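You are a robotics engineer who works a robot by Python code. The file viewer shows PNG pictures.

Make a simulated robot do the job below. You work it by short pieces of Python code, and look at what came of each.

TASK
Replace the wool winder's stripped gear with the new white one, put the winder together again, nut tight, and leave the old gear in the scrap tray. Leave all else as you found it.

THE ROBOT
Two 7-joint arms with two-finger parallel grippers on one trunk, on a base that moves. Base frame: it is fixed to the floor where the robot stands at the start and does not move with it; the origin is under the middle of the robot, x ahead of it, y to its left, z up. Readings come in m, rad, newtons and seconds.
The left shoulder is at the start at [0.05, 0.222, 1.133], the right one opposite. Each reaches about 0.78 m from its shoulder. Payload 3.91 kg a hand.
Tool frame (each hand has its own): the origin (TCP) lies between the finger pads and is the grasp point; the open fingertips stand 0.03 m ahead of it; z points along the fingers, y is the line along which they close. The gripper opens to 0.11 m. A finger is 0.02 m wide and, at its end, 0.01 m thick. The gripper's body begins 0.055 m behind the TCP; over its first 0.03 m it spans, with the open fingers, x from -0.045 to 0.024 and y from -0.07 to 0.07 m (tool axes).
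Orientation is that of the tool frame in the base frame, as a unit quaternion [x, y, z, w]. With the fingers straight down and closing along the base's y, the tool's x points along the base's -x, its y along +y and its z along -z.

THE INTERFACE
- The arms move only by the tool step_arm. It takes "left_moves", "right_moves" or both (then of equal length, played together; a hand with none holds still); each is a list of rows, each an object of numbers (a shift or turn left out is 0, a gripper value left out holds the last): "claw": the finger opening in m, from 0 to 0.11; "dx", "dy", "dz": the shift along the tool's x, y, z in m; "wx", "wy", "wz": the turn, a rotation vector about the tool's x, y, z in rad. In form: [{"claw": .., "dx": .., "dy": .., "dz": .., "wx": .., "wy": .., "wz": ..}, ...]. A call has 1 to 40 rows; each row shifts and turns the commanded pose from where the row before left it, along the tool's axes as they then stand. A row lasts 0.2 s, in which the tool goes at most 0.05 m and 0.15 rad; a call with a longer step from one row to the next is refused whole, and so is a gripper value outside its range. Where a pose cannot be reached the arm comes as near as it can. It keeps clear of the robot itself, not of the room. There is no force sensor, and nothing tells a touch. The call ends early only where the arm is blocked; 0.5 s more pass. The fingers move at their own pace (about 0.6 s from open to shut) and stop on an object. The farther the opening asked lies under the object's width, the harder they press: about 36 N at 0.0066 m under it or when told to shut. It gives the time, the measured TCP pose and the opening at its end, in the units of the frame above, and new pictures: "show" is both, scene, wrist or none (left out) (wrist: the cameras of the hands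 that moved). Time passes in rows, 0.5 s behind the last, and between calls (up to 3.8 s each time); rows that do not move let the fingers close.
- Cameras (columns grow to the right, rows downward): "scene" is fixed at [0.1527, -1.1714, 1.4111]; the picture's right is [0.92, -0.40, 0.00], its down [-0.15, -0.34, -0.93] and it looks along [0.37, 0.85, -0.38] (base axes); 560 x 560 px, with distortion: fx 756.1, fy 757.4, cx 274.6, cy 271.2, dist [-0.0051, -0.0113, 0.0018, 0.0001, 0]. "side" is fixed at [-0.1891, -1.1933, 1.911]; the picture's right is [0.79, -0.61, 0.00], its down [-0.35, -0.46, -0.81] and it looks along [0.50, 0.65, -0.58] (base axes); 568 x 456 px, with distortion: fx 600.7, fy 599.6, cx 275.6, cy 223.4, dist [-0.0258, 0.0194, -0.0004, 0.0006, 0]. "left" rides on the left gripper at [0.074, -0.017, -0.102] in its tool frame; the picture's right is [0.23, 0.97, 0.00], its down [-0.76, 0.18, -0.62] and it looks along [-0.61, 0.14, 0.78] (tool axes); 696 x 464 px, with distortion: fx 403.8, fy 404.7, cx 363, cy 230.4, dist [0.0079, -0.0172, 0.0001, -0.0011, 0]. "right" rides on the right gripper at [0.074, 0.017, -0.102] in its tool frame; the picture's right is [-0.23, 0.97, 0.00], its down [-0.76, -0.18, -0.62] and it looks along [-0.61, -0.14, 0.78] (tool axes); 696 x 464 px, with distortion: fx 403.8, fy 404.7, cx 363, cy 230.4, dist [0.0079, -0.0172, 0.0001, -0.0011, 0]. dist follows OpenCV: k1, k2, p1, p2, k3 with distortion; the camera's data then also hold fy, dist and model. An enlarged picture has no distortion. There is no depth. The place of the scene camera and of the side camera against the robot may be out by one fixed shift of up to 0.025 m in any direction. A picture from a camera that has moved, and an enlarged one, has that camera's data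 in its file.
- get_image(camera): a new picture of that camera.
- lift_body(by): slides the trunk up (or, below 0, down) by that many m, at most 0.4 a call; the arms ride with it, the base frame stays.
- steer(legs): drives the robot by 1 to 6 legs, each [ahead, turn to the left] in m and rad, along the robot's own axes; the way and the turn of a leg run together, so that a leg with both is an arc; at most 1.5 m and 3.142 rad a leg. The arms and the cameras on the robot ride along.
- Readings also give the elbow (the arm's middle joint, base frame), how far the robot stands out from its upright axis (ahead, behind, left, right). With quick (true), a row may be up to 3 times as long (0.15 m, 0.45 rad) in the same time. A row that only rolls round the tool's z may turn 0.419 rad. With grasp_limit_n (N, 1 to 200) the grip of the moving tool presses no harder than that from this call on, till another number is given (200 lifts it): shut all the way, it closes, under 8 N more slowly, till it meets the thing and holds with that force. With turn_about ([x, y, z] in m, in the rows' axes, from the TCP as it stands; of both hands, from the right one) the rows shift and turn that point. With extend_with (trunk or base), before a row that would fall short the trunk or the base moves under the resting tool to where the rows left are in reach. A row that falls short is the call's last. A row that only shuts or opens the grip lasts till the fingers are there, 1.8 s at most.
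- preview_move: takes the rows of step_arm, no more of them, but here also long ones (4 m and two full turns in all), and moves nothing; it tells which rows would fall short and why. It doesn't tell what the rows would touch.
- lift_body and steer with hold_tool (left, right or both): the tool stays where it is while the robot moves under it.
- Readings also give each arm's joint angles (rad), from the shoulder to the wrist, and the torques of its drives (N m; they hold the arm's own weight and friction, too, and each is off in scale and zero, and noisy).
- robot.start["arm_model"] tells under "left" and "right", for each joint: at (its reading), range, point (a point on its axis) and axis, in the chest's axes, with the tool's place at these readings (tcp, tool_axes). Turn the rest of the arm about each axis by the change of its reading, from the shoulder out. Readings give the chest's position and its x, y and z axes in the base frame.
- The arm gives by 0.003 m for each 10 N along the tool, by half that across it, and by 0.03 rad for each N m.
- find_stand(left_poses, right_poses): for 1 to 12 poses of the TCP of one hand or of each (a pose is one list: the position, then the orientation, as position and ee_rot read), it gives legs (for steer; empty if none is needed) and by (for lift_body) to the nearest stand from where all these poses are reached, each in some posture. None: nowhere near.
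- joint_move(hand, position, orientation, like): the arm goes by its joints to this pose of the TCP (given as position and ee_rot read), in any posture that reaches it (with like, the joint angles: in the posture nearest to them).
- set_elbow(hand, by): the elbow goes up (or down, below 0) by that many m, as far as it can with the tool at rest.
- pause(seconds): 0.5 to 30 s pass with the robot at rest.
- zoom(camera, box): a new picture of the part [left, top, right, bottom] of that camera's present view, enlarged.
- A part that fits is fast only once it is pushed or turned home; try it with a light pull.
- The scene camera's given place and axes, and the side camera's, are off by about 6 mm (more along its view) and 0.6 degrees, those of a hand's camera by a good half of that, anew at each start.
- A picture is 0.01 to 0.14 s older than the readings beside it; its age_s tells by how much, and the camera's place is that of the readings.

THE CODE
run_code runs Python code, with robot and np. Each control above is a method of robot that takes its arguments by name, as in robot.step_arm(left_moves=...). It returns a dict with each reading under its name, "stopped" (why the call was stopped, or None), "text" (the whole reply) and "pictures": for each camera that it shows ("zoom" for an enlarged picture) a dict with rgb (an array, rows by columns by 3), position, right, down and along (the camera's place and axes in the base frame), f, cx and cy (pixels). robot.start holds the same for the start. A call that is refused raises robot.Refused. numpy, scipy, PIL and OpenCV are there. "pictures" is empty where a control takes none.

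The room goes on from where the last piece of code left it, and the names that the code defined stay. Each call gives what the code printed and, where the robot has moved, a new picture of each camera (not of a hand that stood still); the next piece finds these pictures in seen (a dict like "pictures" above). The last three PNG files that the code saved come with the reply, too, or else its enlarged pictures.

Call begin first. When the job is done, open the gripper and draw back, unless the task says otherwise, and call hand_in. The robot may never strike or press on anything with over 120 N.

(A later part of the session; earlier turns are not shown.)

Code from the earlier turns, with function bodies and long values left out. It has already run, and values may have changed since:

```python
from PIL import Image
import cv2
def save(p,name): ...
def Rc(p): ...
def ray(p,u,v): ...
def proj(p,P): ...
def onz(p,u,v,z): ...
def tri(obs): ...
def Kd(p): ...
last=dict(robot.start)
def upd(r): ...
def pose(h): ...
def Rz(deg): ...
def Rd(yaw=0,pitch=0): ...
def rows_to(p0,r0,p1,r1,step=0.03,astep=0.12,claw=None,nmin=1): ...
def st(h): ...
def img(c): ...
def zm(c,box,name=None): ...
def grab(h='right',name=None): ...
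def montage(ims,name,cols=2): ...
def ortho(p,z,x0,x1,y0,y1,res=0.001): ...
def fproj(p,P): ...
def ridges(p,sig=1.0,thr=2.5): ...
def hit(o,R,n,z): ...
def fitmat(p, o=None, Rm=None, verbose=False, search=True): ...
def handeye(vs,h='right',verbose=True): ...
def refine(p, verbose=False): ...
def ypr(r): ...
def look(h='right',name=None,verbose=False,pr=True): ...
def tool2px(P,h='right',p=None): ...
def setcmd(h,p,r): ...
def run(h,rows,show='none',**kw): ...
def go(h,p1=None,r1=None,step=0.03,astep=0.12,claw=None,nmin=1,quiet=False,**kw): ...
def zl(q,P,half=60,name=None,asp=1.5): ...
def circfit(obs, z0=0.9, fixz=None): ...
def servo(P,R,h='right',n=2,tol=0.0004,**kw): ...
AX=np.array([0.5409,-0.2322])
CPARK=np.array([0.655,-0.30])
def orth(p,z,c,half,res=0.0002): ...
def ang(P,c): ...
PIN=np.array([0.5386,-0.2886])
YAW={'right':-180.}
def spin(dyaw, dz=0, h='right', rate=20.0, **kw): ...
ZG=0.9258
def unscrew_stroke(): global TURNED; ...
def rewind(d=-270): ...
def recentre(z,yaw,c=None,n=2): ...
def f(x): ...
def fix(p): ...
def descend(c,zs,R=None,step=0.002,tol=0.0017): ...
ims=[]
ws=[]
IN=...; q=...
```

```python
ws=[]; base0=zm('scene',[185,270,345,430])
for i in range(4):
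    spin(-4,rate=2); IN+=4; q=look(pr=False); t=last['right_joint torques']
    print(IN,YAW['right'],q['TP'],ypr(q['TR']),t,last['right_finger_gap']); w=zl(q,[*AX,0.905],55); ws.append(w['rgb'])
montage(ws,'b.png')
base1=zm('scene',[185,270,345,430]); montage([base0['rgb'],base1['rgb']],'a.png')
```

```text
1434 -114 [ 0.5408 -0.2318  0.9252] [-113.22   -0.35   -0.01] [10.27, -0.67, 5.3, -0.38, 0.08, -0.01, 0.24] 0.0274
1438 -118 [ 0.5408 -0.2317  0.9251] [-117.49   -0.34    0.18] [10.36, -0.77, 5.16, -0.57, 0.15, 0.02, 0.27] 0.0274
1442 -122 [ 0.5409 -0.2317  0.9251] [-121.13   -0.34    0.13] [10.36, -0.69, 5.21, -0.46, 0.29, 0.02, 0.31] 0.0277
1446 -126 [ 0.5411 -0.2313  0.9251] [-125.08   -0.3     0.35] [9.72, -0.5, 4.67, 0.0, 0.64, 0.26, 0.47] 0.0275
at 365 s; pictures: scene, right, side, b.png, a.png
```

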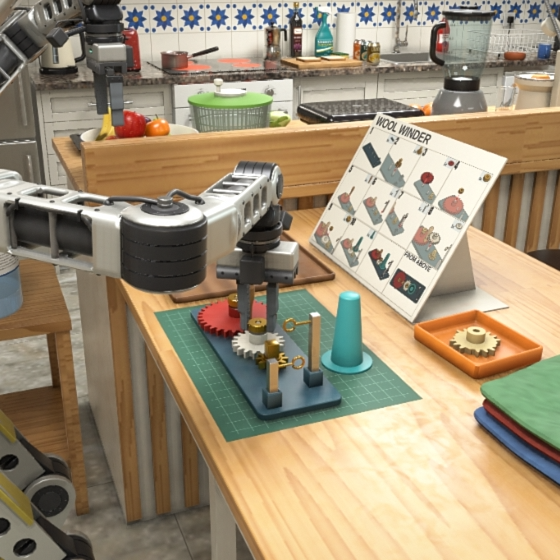

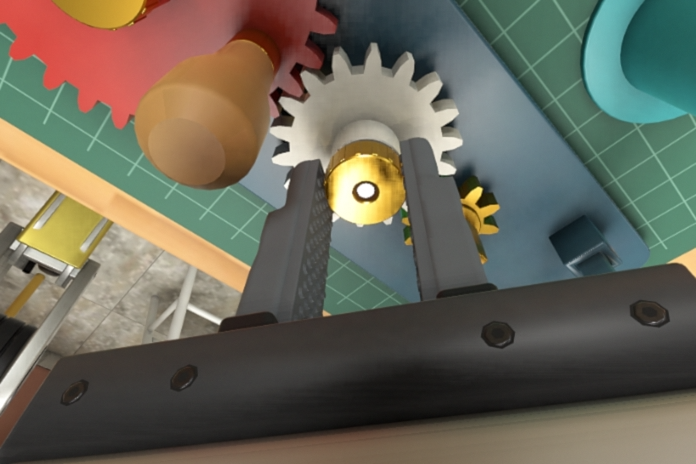

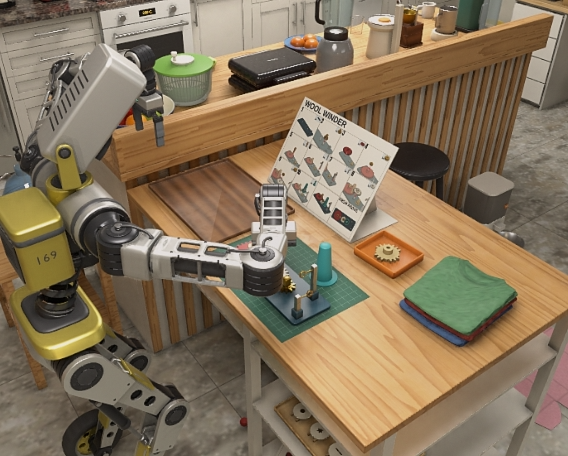

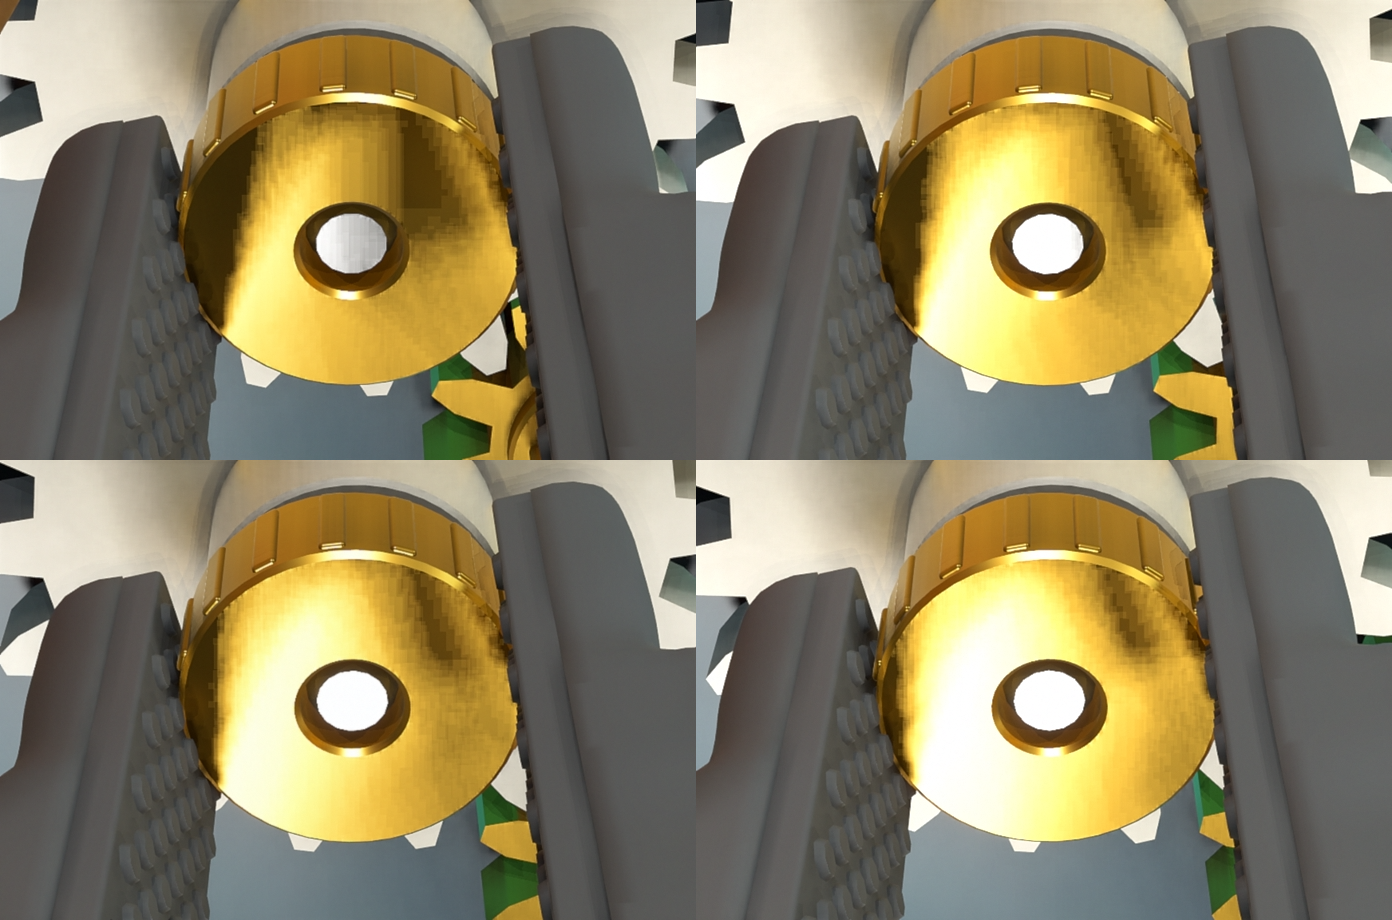

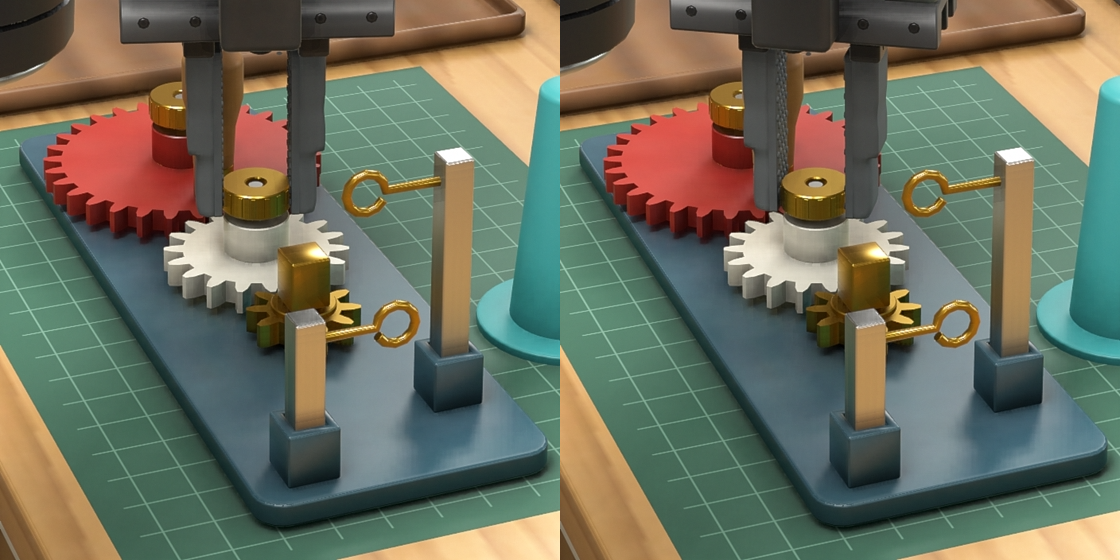

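```python
def ribs(w,q): return w
spin(-5,rate=2.5); q=look(pr=False); print(q['TP'],ypr(q['TR']),last['right_joint torques'],last['right_finger_gap']); w5=zl(q,[*AX,0.905],55)
run('right',[dict(claw=0.04)]); run('right',[{}]); q=look(); w6=zl(q,[*AX,0.905],55)
montage([w['rgb'],w5['rgb'],w6['rgb']],'b.png')
setcmd('right',q['TP'],q['TR'])
go('right',[*AX,0.95],step=0.006,quiet=True)
go('right',[*AX,1.02],step=0.02,quiet=True)
zm('scene',[215,280,305,370],'a.png')
```

```text
[ 0.5408 -0.2317  0.9251] [-129.69   -0.19    0.48] [9.85, -0.18, 5.05, 0.6, 0.55, 0.15, 0.36] 0.028
true [ 0.5398 -0.2313  0.925 ] [-131.15   -0.21    0.47]  read [ 0.541  -0.2313  0.9265] [-131.23   -0.34    0.47]
at 369 s; pictures: scene, right, side, b.png, a.png
```

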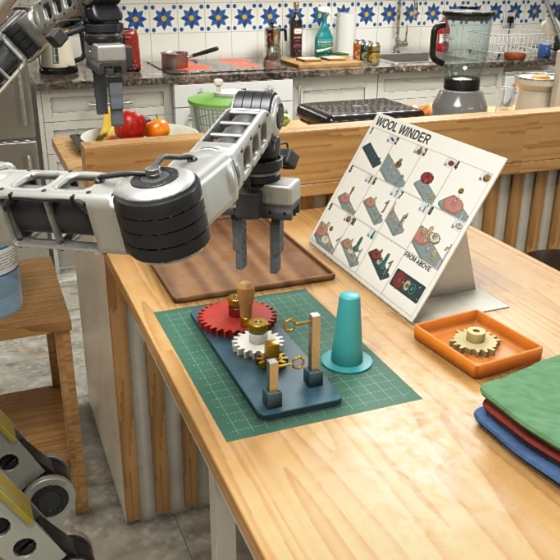

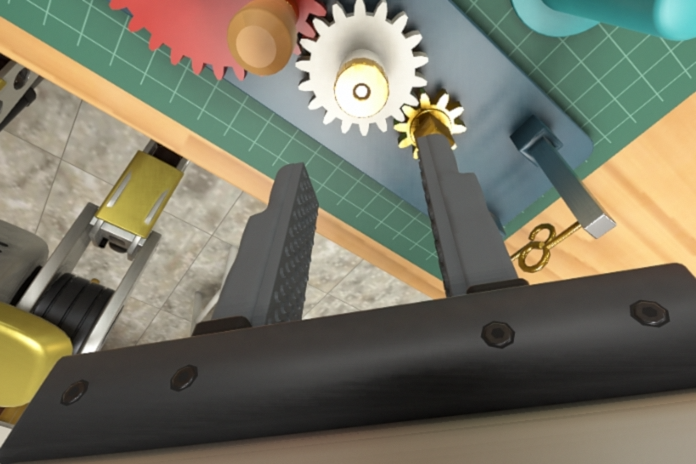

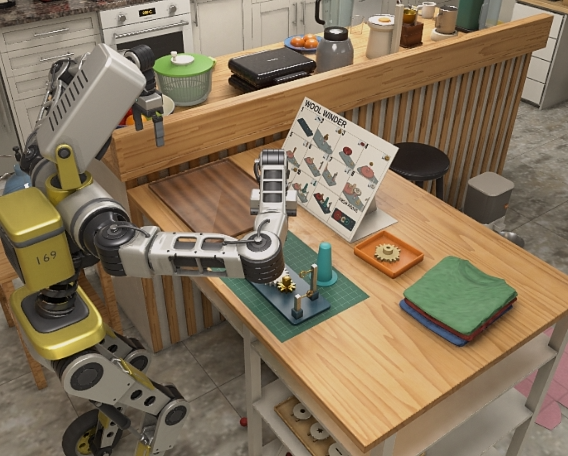

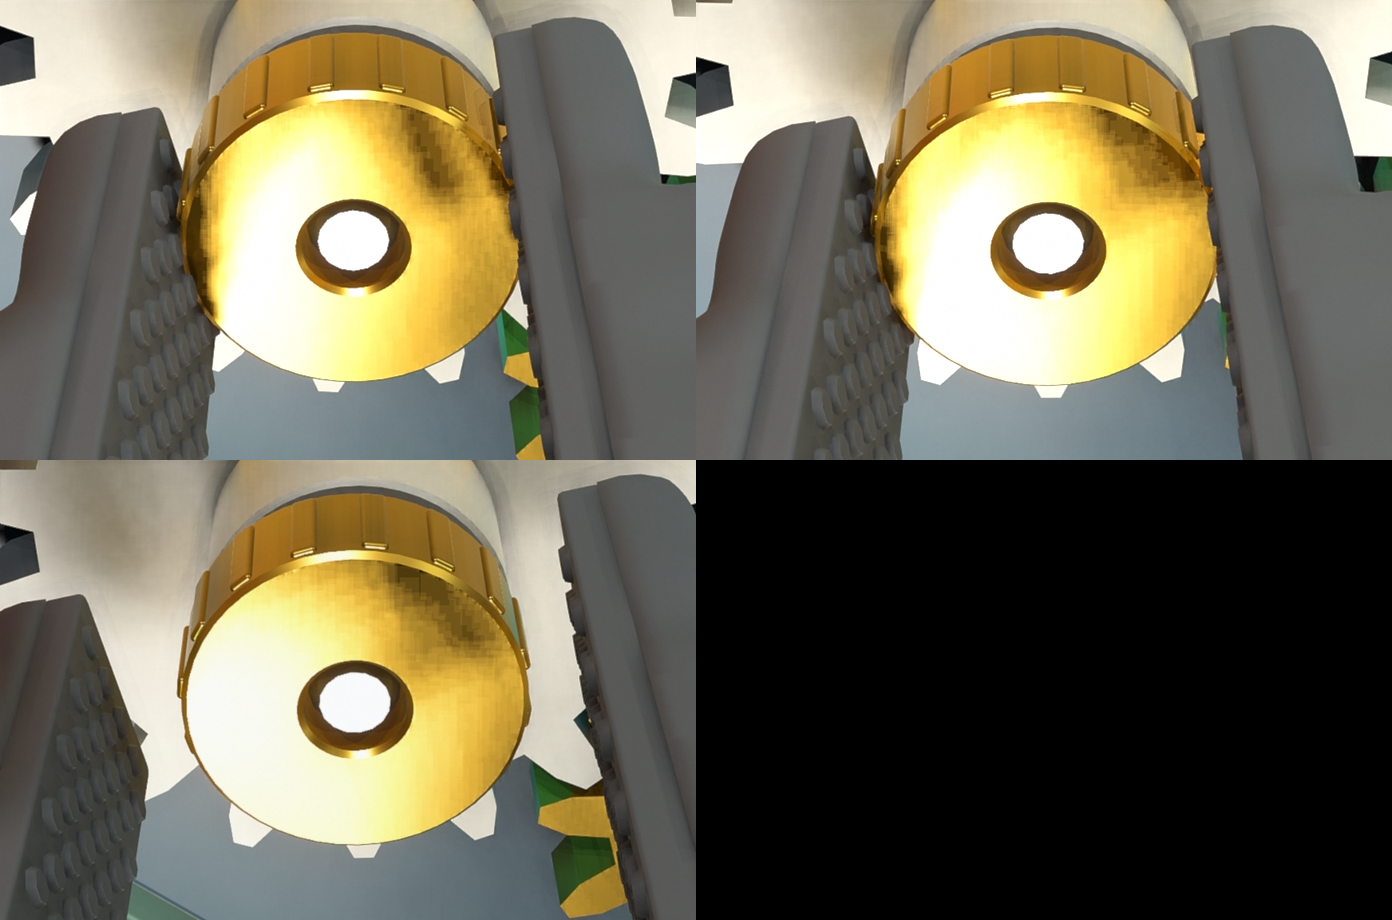

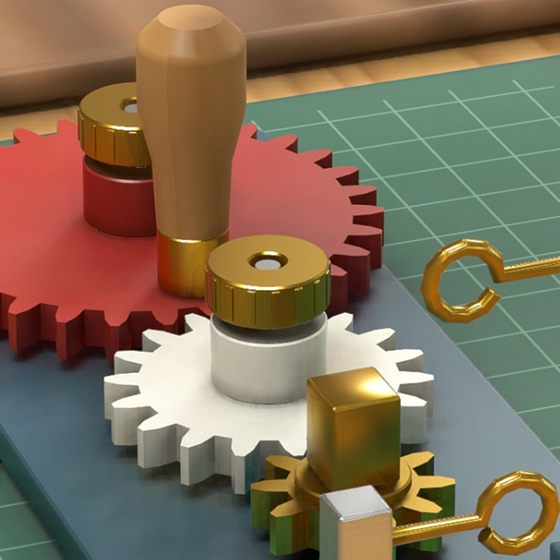

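```python
go('right',[0.54,-0.25,1.02],Rd(-90),claw=0.075,quiet=True)
Q6=look(); Z6=zl(Q6,[*PIN,0.89],45,'a.png')
go('right',[0.655,-0.28,1.03],Rd(-90),quiet=True)
Q7=look(); Z7=zl(Q7,[*CPARK,0.89],95,'b.png')
zc=fix(zm('scene',[300,280,400,380],'c.png'))
```

```text
true [ 0.5395 -0.2506  1.0206] [-90.31   0.24   0.12]  read [ 0.539  -0.2504  1.0211] [-90.     0.24   0.08]
true [ 0.6549 -0.2801  1.0307] [-90.     0.35  -0.18]  read [ 0.6545 -0.2787  1.0299] [-90.     0.41  -0.08]
at 372 s; pictures: scene, right, side, a.png, b.png, c.png
```

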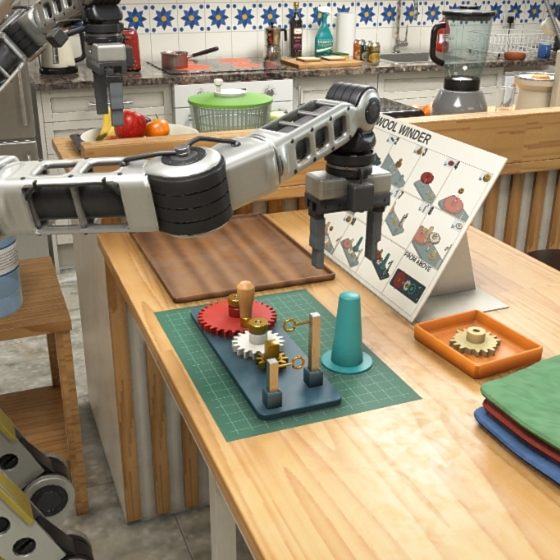

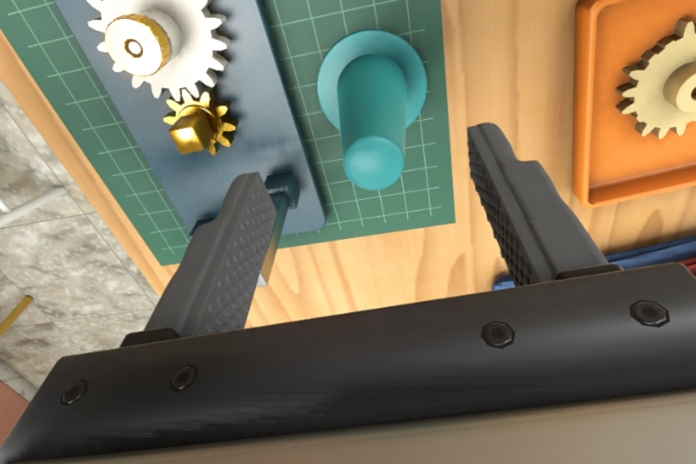

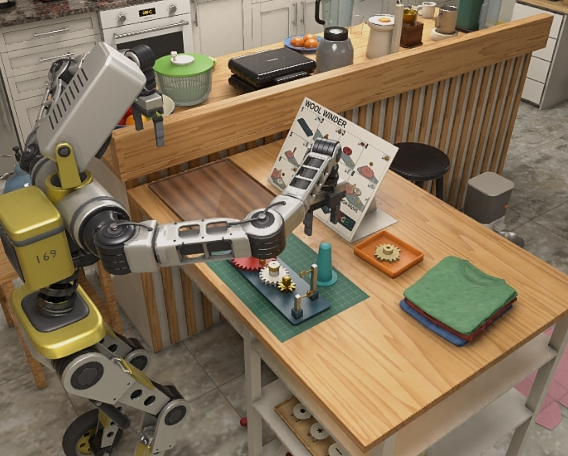

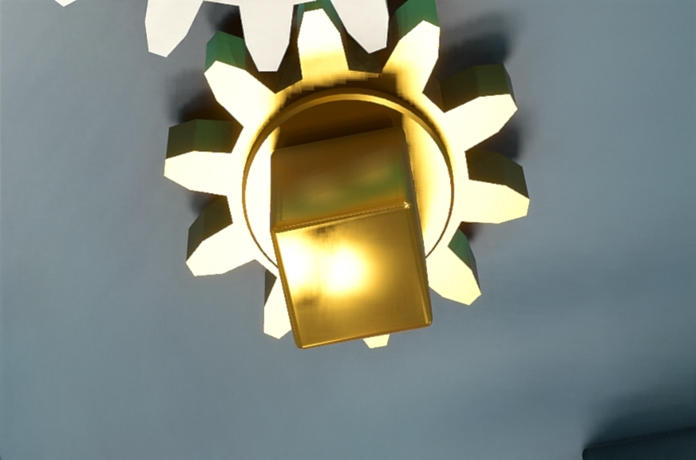

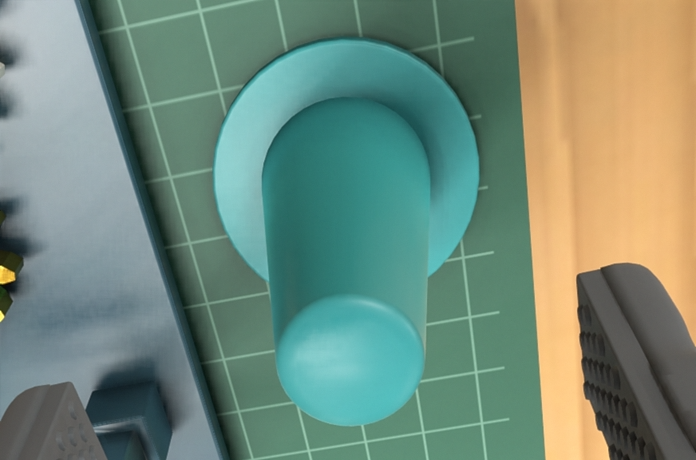

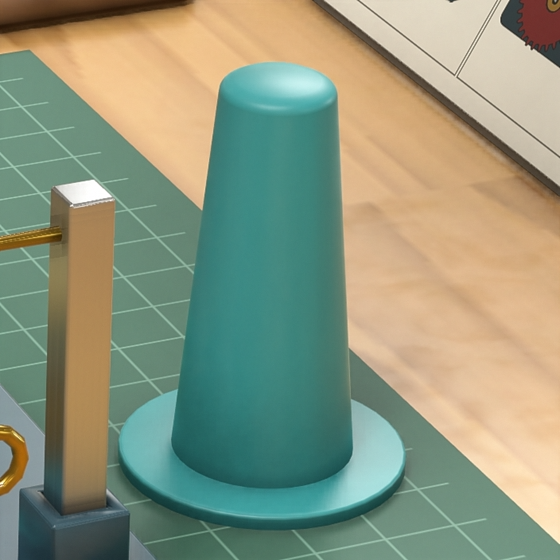

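```python
C=np.array([onz(Z6,u,v,0.9017) for u,v in ((272,231),(411,202),(433,325),(298,351))]); print('square',C.mean(0),[np.degrees(np.arctan2(*(C[(i+1)%4]-C[i])[1::-1])).round(1) for i in range(4)])
cf=circfit([(Z7,[(215,175),(479,165),(348,40),(255,76),(438,72),(262,275),(433,272)]),(zc,[(121,445),(404,452),(262,520),(170,502),(360,503)])],0.854); print(cf)
ct=circfit([(Z7,[(276,362),(424,360),(350,426),(350,294)]),(zc,[(219,92),(338,92),(278,62)])],0.96); print(ct)
CC=cf[0][:2].copy()
setcmd('right',Q7['TP'],Q7['TR'])
go('right',[*CC,1.01],Rd(-90),claw=0.06,quiet=True)
go('right',[*CC,0.95],step=0.012,quiet=True); q=look(); setcmd('right',q['TP'],q['TR'])
go('right',[*CC,0.931],Rd(-90),step=0.006,quiet=True); q=look(); zm('scene',[290,250,420,380],'a.png')
```

```text
square [ 0.5389 -0.2888  0.9017] [np.float64(-0.8), np.float64(-91.9), np.float64(178.8), np.float64(87.6)]
(array([ 0.6549, -0.3006,  0.853 ,  0.0377]), np.float64(1.07))
(array([ 0.6545, -0.3005,  0.9581,  0.0152]), np.float64(0.48))
true [ 0.6553 -0.3013  0.95  ] [-89.97  -0.09   0.02]  read [ 0.656  -0.3012  0.9508] [-90.16  -0.08   0.08]
true [ 0.6553 -0.3012  0.9306] [-89.94  -0.05   0.07]  read [ 0.6546 -0.3007  0.9311] [-90.    -0.08   0.08]
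at 375 s; pictures: scene, right, side, a.png
```

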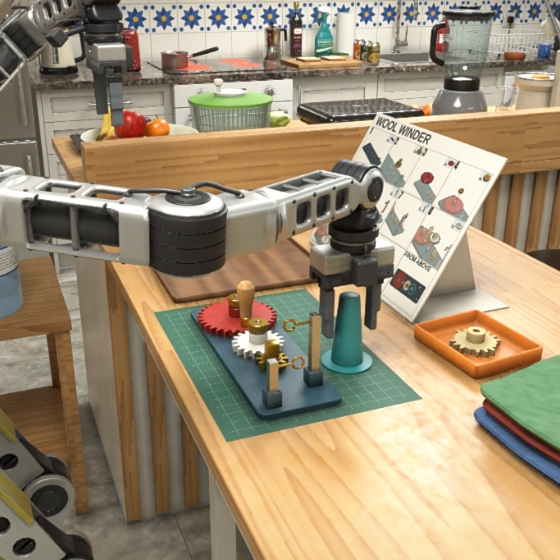

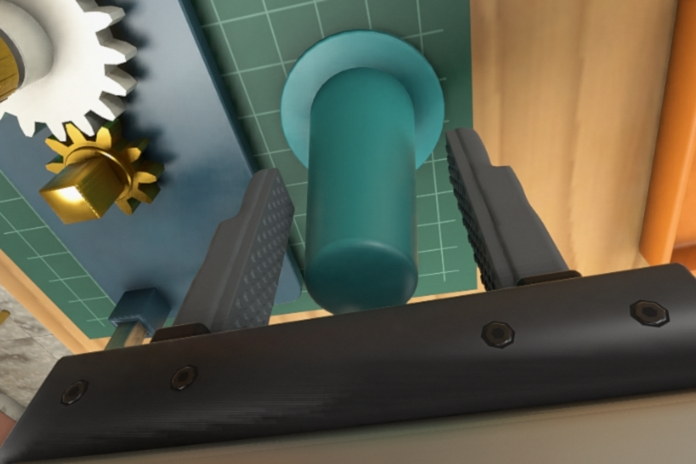

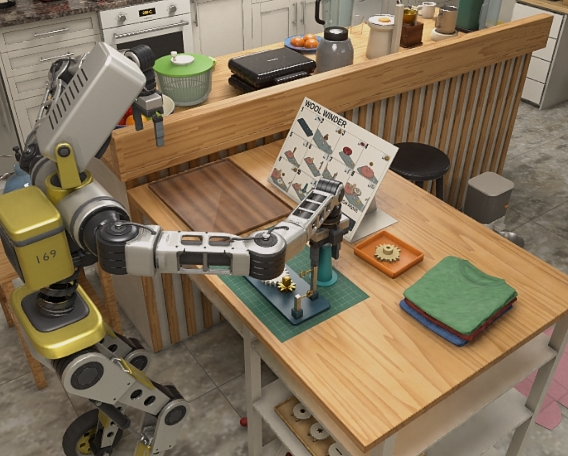

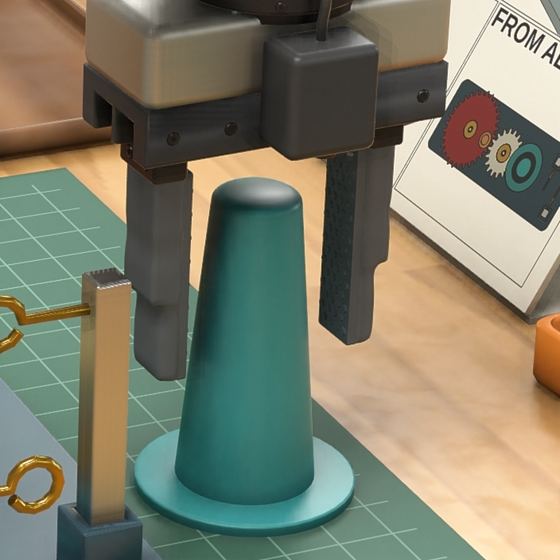

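```python
setcmd('right',q['TP'],q['TR']); go('right',[0.6548,-0.3005,0.931],Rd(-90),quiet=True); q=look()
run('right',[dict(claw=0.046)])
run('right',[dict(claw=0.0)],grasp_limit_n=200); run('right',[{}]); st('right'); qc=look()
for z in (0.94,0.96,0.985,1.005):
    go('right',[0.6548,-0.3005,z],step=0.004,quiet=True); print(z,last['right_finger_gap'])
q=look(); ZC1=zl(q,q['TP']+[0,0,-0.06],100,'b.png'); zm('scene',[290,220,420,350],'a.png')
```

```text
true [ 0.6547 -0.3002  0.9309] [-89.95  -0.07   0.06]  read [ 0.6541 -0.2996  0.9309] [-90.16  -0.08   0.08]
right t 377.3 p [ 0.654  -0.2995  0.9309] ypr [-90.16  -0.08   0.08] gap 0.0375 q [ 1.49  0.73 -1.49  1.18 -1.64  1.57 -1.12] tau [13.75, -0.21, 4.69, 0.08, 0.04, -0.03, -0.07] stop None
true [ 0.6546 -0.2998  0.9312] [-89.95  -0.07   0.08]  read [ 0.654  -0.2995  0.9309] [-90.16  -0.08   0.08]
0.94 0.0375
0.96 0.0375
0.985 0.0375
1.005 0.0375
true [ 0.654  -0.3007  1.0048] [-89.97  -0.08   0.15]  read [ 0.6553 -0.2992  1.0058] [-90.16  -0.08   0.08]
at 383 s; pictures: scene, right, side, b.png, a.png
```

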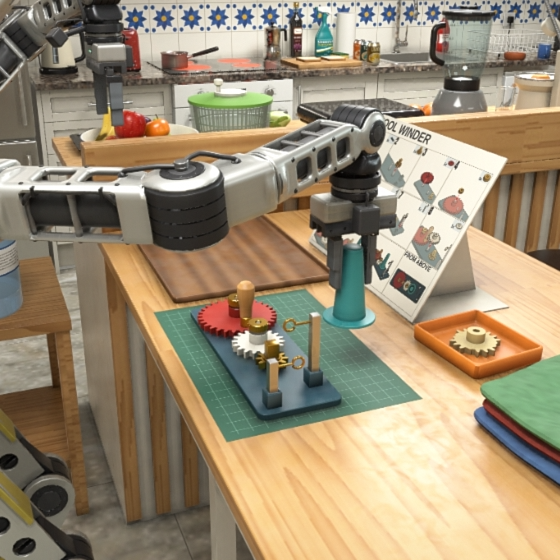

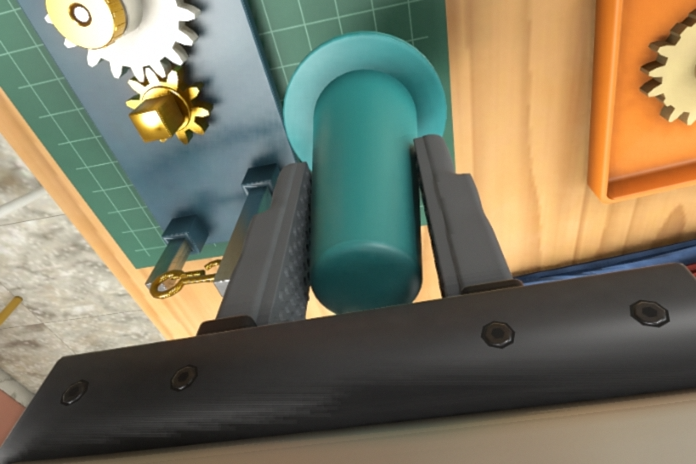

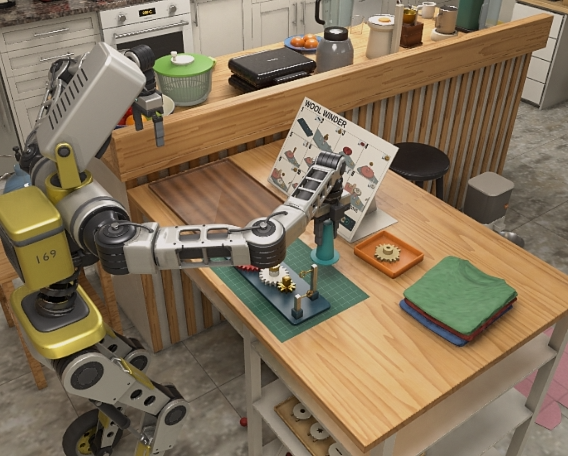

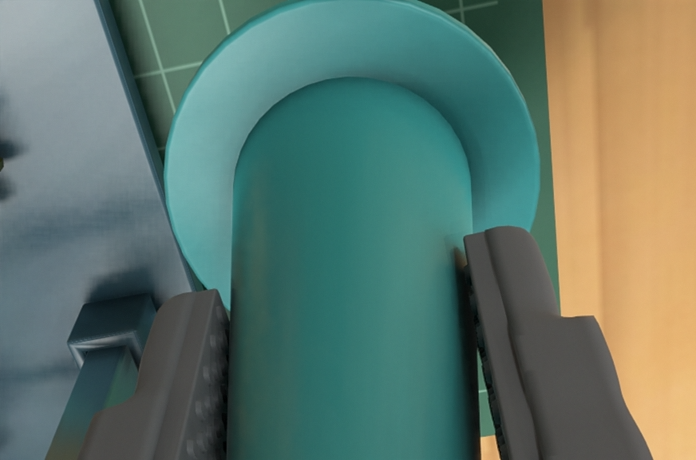

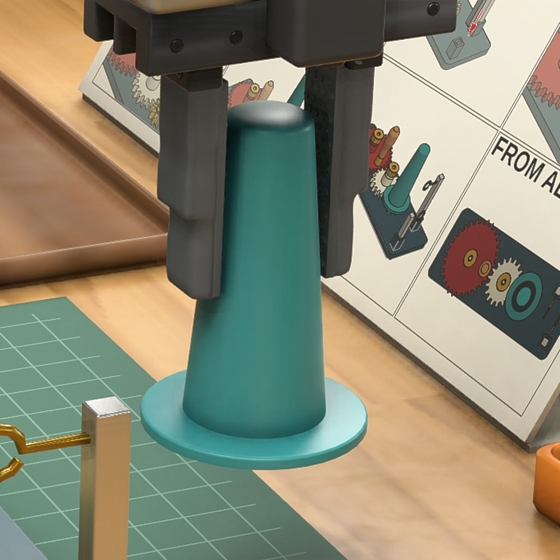

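```python
setcmd('right',q['TP'],q['TR'])
for f in (0.25,0.5,0.75,1.0):
    p=np.array([0.6548,-0.3005])*(1-f)+PIN*f
    if f==0.25: p[1]=-0.293
    if f in(0.5,0.75): p[1]=-0.2886
    go('right',[*p,1.005],Rd(-90),step=0.005,quiet=True); print(p,last['right_finger_gap'])
    if last['right_finger_gap']<0.0365: raise RuntimeError('slip')
go('right',[*PIN,0.988],step=0.003,quiet=True)
q=recentre(0.988,-90,PIN)
ZC2=zl(q,q['TP']+[0,0,-0.0775],85,'b.png'); zc2=fix(zm('scene',[225,290,315,380],'a.png'))
def drawcirc(p,c,z,r,col=(255,0,0),im=None):
    im=p['rgb'].copy() if im is None else im
    a=np.radians(np.arange(0,360,6)); P=np.c_[c[0]+r*np.cos(a),c[1]+r*np.sin(a),np.full(len(a),z)]
    for u,v in fproj(p,P): cv2.circle(im,(int(round(u)),int(round(v))),1,col,-1)
    return im
zf=q['TP'][2]-(0.9312-0.8535)
Image.fromarray(drawcirc(ZC2,PIN,zf,0.0377)).save('b.png'); Image.fromarray(drawcirc(zc2,PIN,zf,0.0377)).save('a.png')
```

```text
[ 0.6258 -0.293 ] 0.0375
[ 0.5967 -0.2886] 0.0375
[ 0.5676 -0.2886] 0.0375
[ 0.5386 -0.2886] 0.0375
centred [ 0.5383 -0.2891  0.9881] [-89.92   0.37  -0.13]
at 392 s; pictures: scene, right, side, b.png, a.png
```

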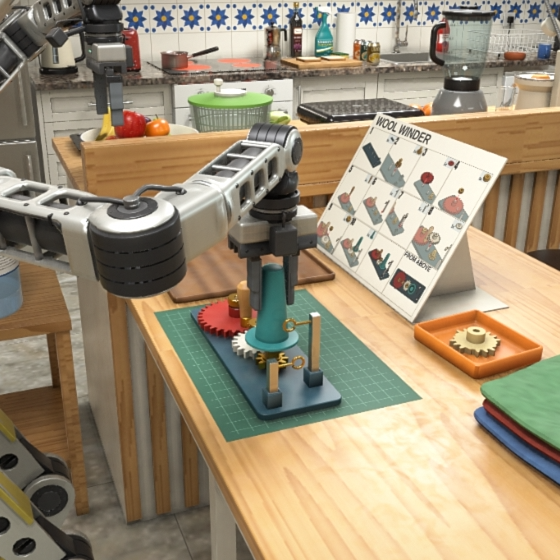

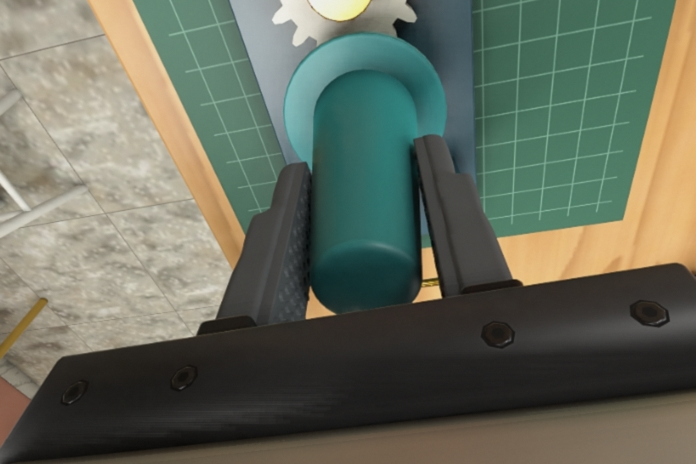

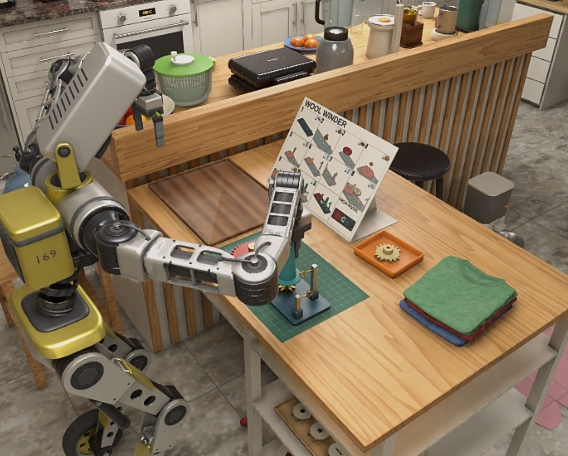

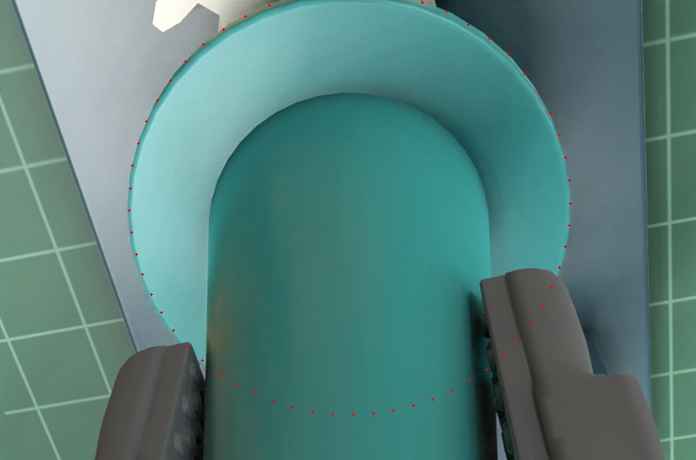

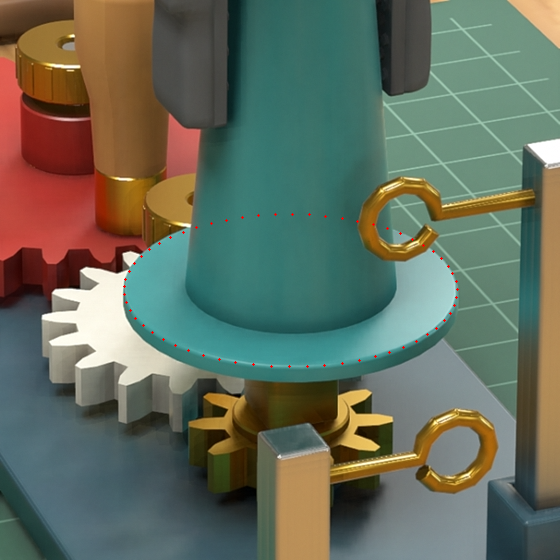

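```python
CT=np.array([0.5385,-0.2883])
setcmd('right',q['TP'],q['TR'])
q,ok=descend(CT,[0.985,0.983,0.981,0.979,0.977,0.974,0.970,0.966,0.963,0.961,0.959,0.957],Rd(-90,0.2),tol=0.0018)
zc3=fix(zm('scene',[225,290,315,380],'a.png')); zl(q,q['TP']+[0,0,-0.0775],85,'b.png')
```

```text
0.985 true [ 0.5388 -0.2878  0.9842] [-90.45  -0.07   0.04] dz mm -0.8 [9.75, -0.07, 5.31, -0.72, 0.1, -0.15, -0.08] 0.0375
0.983 true [ 0.539  -0.2878  0.983 ] [-90.36   0.19  -0.06] dz mm 0.0 [9.94, -0.25, 5.14, -0.06, -0.04, -0.12, -0.04] 0.0375
0.981 true [ 0.5391 -0.2878  0.9813] [-90.36   0.18  -0.09] dz mm 0.3 [9.8, -0.37, 5.14, -0.25, -0.06, -0.14, -0.05] 0.0375
0.979 true [ 0.539  -0.2881  0.9807] [-90.35   0.09  -0.09] dz mm 1.7 [8.27, -0.91, 4.16, -0.48, -0.04, -0.34, -0.07] 0.0375
0.977 true [ 0.5387 -0.2883  0.9803] [-90.32   0.05  -0.13] dz mm 3.3 [7.38, -1.96, 3.43, -0.43, 0.09, -0.6, 0.02] 0.0375
CONTACT
at 395 s; pictures: scene, right, side, a.png, b.png
```

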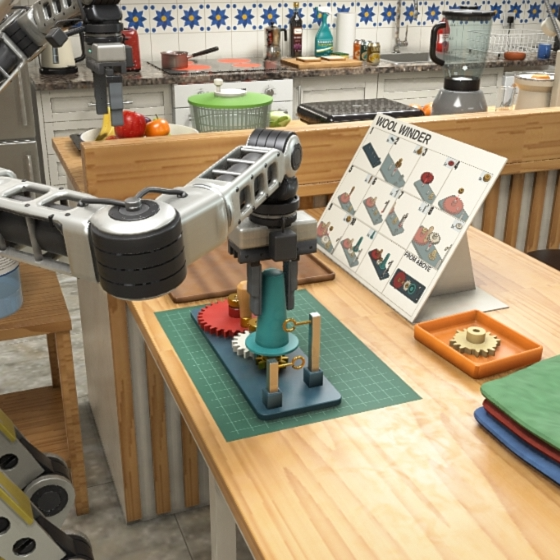

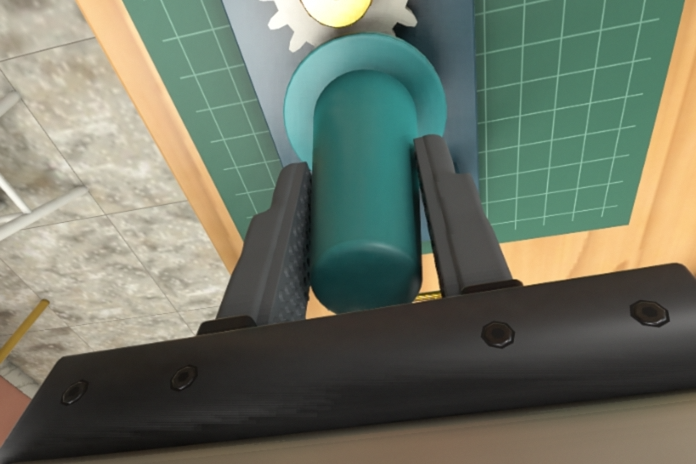

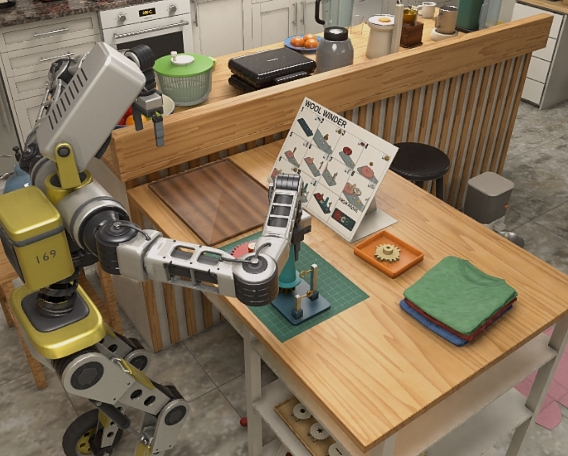

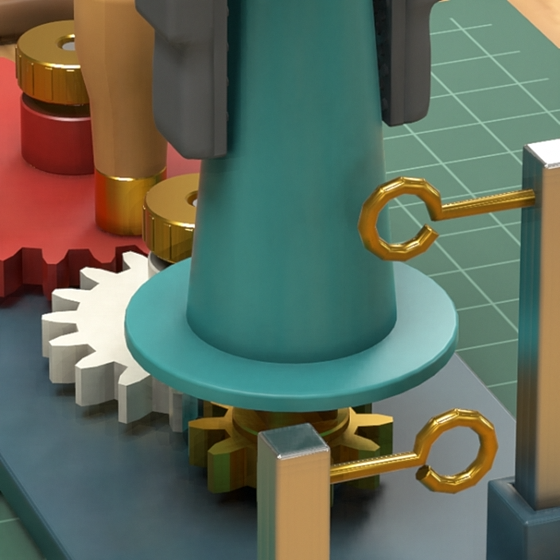

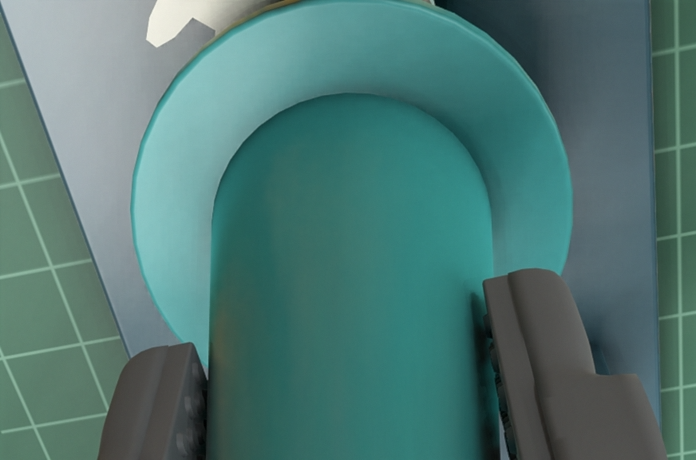

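```python
def probe(dy,zlow=0.978):
    go('right',[*CT,0.985],quiet=True,step=0.004)
    go('right',[*CT,0.985],Rd(-90+dy,0.2),astep=0.05,quiet=True)
    go('right',[*CT,zlow],step=0.0015,quiet=True); q=look(pr=False)
    print(dy,q['TP'],ypr(q['TR']),last['right_joint torques'],last['right_finger_gap'])
    return q
for dy in (5,-5,-10,10):
    q=probe(dy)
    if q['TP'][2]<0.979: print('in at',dy); break
zc3=fix(zm('scene',[225,290,315,380],'a.png'))
```

```text
5 [ 0.5387 -0.2883  0.9795] [-85.45   0.1   -0.13] [8.83, -0.28, 4.67, 0.0, -0.02, -0.26, -0.06] 0.0375
-5 [ 0.5388 -0.2884  0.9808] [-95.24   0.15  -0.1 ] [7.36, -0.29, 3.62, 0.01, -0.12, -0.41, -0.05] 0.0375
-10 [ 0.5389 -0.2883  0.9813] [-100.14    0.12   -0.1 ] [7.75, -0.42, 3.68, -0.33, -0.01, -0.36, -0.07] 0.0375
10 [ 0.5387 -0.2883  0.9788] [-80.28   0.2   -0.14] [9.84, -0.92, 5.29, -0.48, 0.03, -0.15, -0.08] 0.0375
in at 10
at 407 s; pictures: scene, right, side, a.png
```

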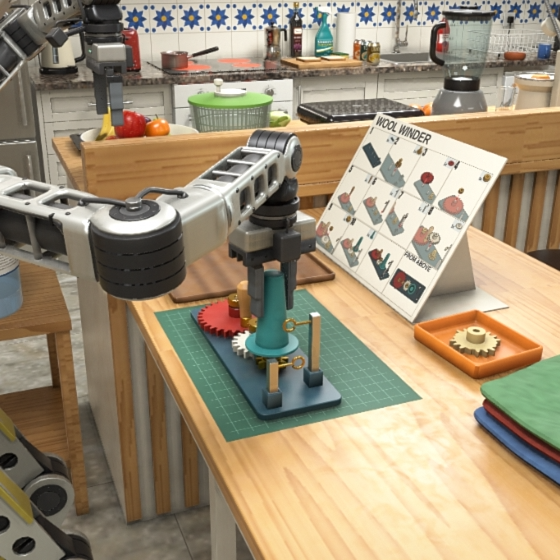

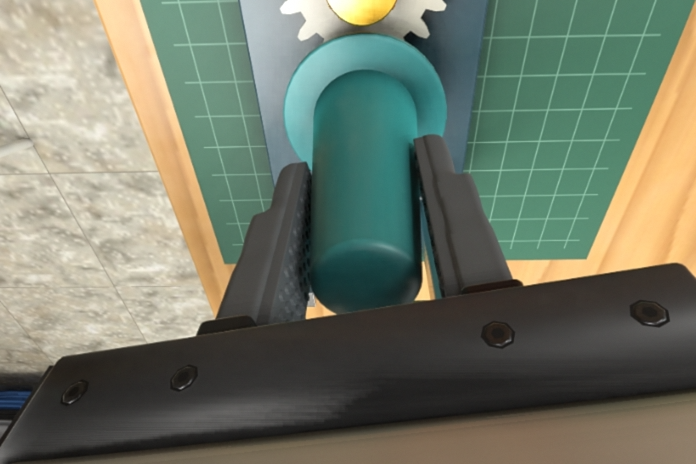

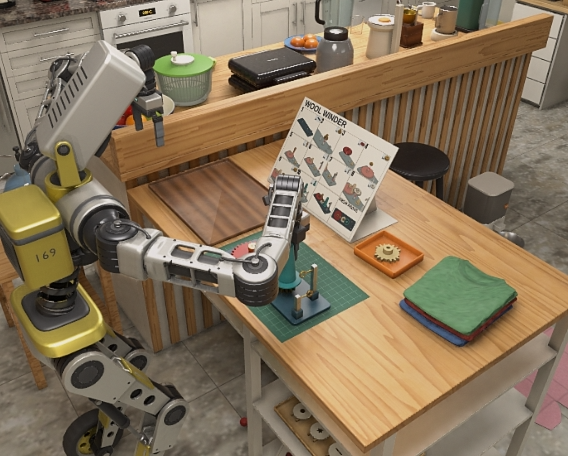

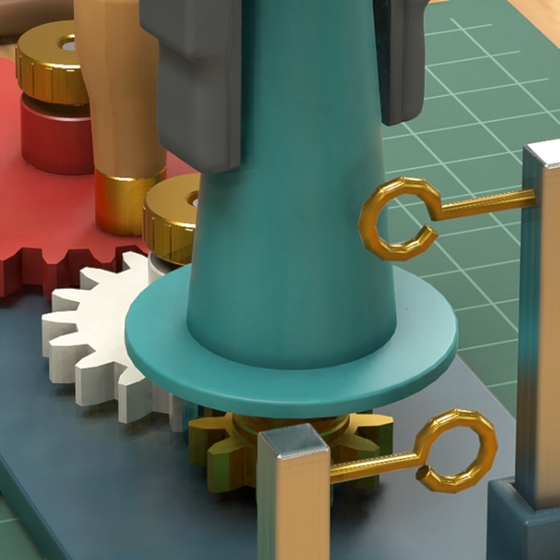

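```python
DY=10
for k in range(5):
    q,ok=descend(CT,[0.9765,0.975,0.973],tol=0.0018)
    if ok: break
    DY+=4; print('try',DY)
    q=probe(DY)
print(DY,ok)
zc3=fix(zm('scene',[225,290,315,380],'a.png'))
```

```text
0.9765 true [ 0.5389 -0.2882  0.9766] [-80.26   0.21  -0.18] dz mm 0.1 [9.79, 0.04, 5.12, 0.12, -0.03, -0.16, -0.03] 0.0375
0.975 true [ 0.539  -0.2883  0.975 ] [-80.26   0.23  -0.19] dz mm 0.0 [9.78, 0.11, 5.16, 0.03, -0.02, -0.14, -0.04] 0.0375
0.973 true [ 0.5389 -0.2883  0.9735] [-80.26   0.26  -0.18] dz mm 0.5 [9.73, 0.19, 5.17, -0.07, -0.03, -0.15, -0.04] 0.0375
10 True
at 409 s; pictures: scene, right, side, a.png
```

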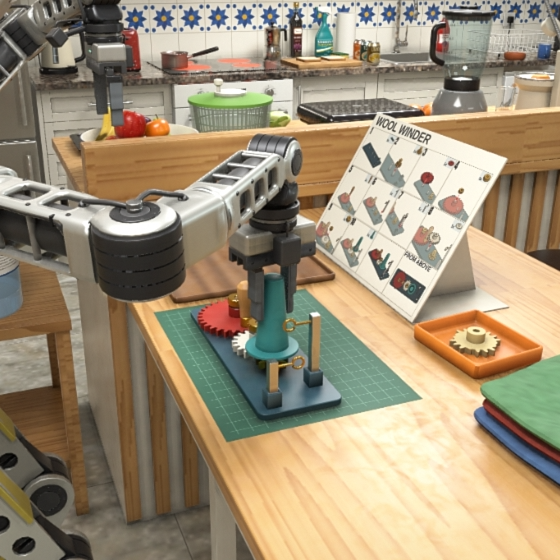

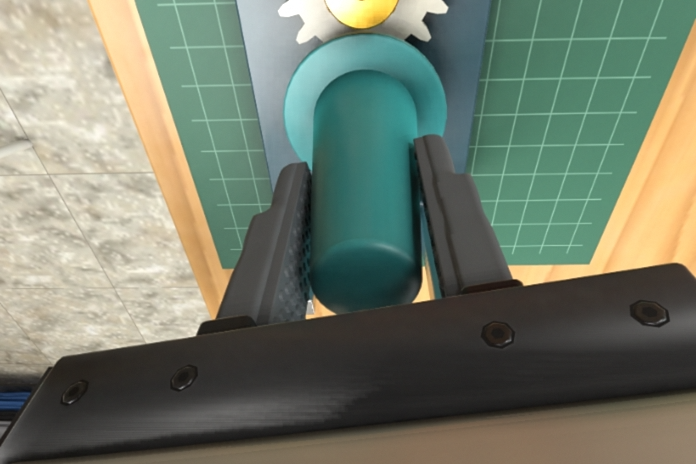

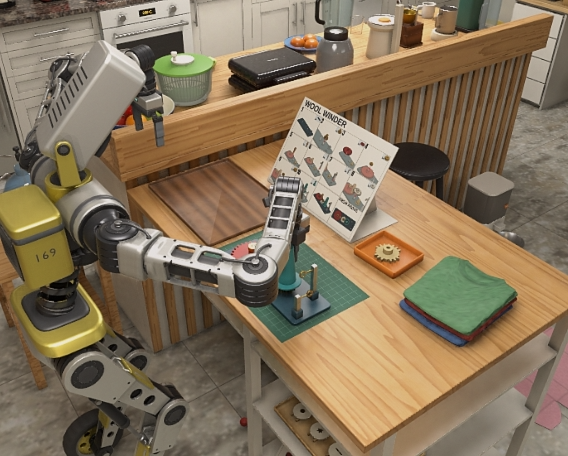

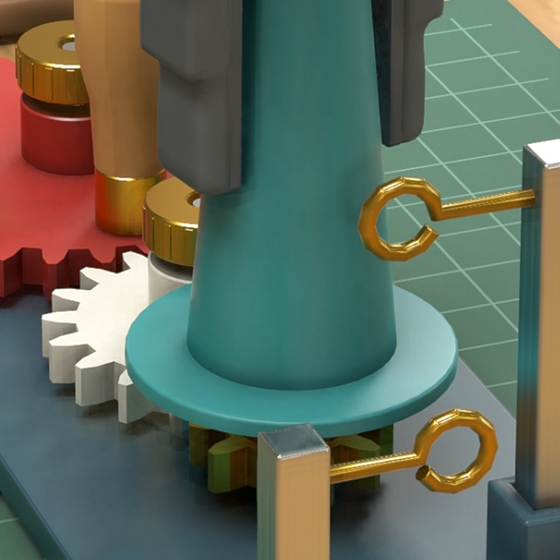

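```python
q,ok=descend(CT,[0.970,0.967,0.964,0.961,0.959,0.957,0.955],tol=0.0025)
zc3=fix(zm('scene',[225,290,315,380],'a.png'))
```

```text
0.97 true [ 0.5389 -0.2882  0.9703] [-80.27   0.21  -0.16] dz mm 0.3 [9.76, -0.05, 5.2, -0.15, -0.02, -0.14, -0.06] 0.0375
0.967 true [ 0.5391 -0.2883  0.9671] [-80.28   0.26  -0.17] dz mm 0.1 [9.99, -0.13, 5.27, -0.16, -0.01, -0.14, -0.07] 0.0375
0.964 true [ 0.5391 -0.2882  0.9638] [-80.28   0.21  -0.18] dz mm -0.2 [10.0, -0.05, 5.17, -0.08, -0.02, -0.11, -0.05] 0.0375
0.961 true [ 0.5392 -0.2884  0.9607] [-80.27   0.26  -0.19] dz mm -0.3 [10.12, 0.3, 5.19, 0.08, -0.02, -0.12, -0.03] 0.0375
0.959 true [ 0.5391 -0.2883  0.9602] [-80.27   0.22  -0.11] dz mm 1.2 [9.0, -0.14, 4.53, -0.05, -0.03, -0.11, -0.04] 0.0375
0.957 true [ 0.539  -0.2883  0.9601] [-80.28   0.17  -0.05] dz mm 3.1 [7.11, -0.69, 3.51, -0.11, -0.13, -0.29, -0.03] 0.0375
CONTACT
at 413 s; pictures: scene, right, side, a.png
```

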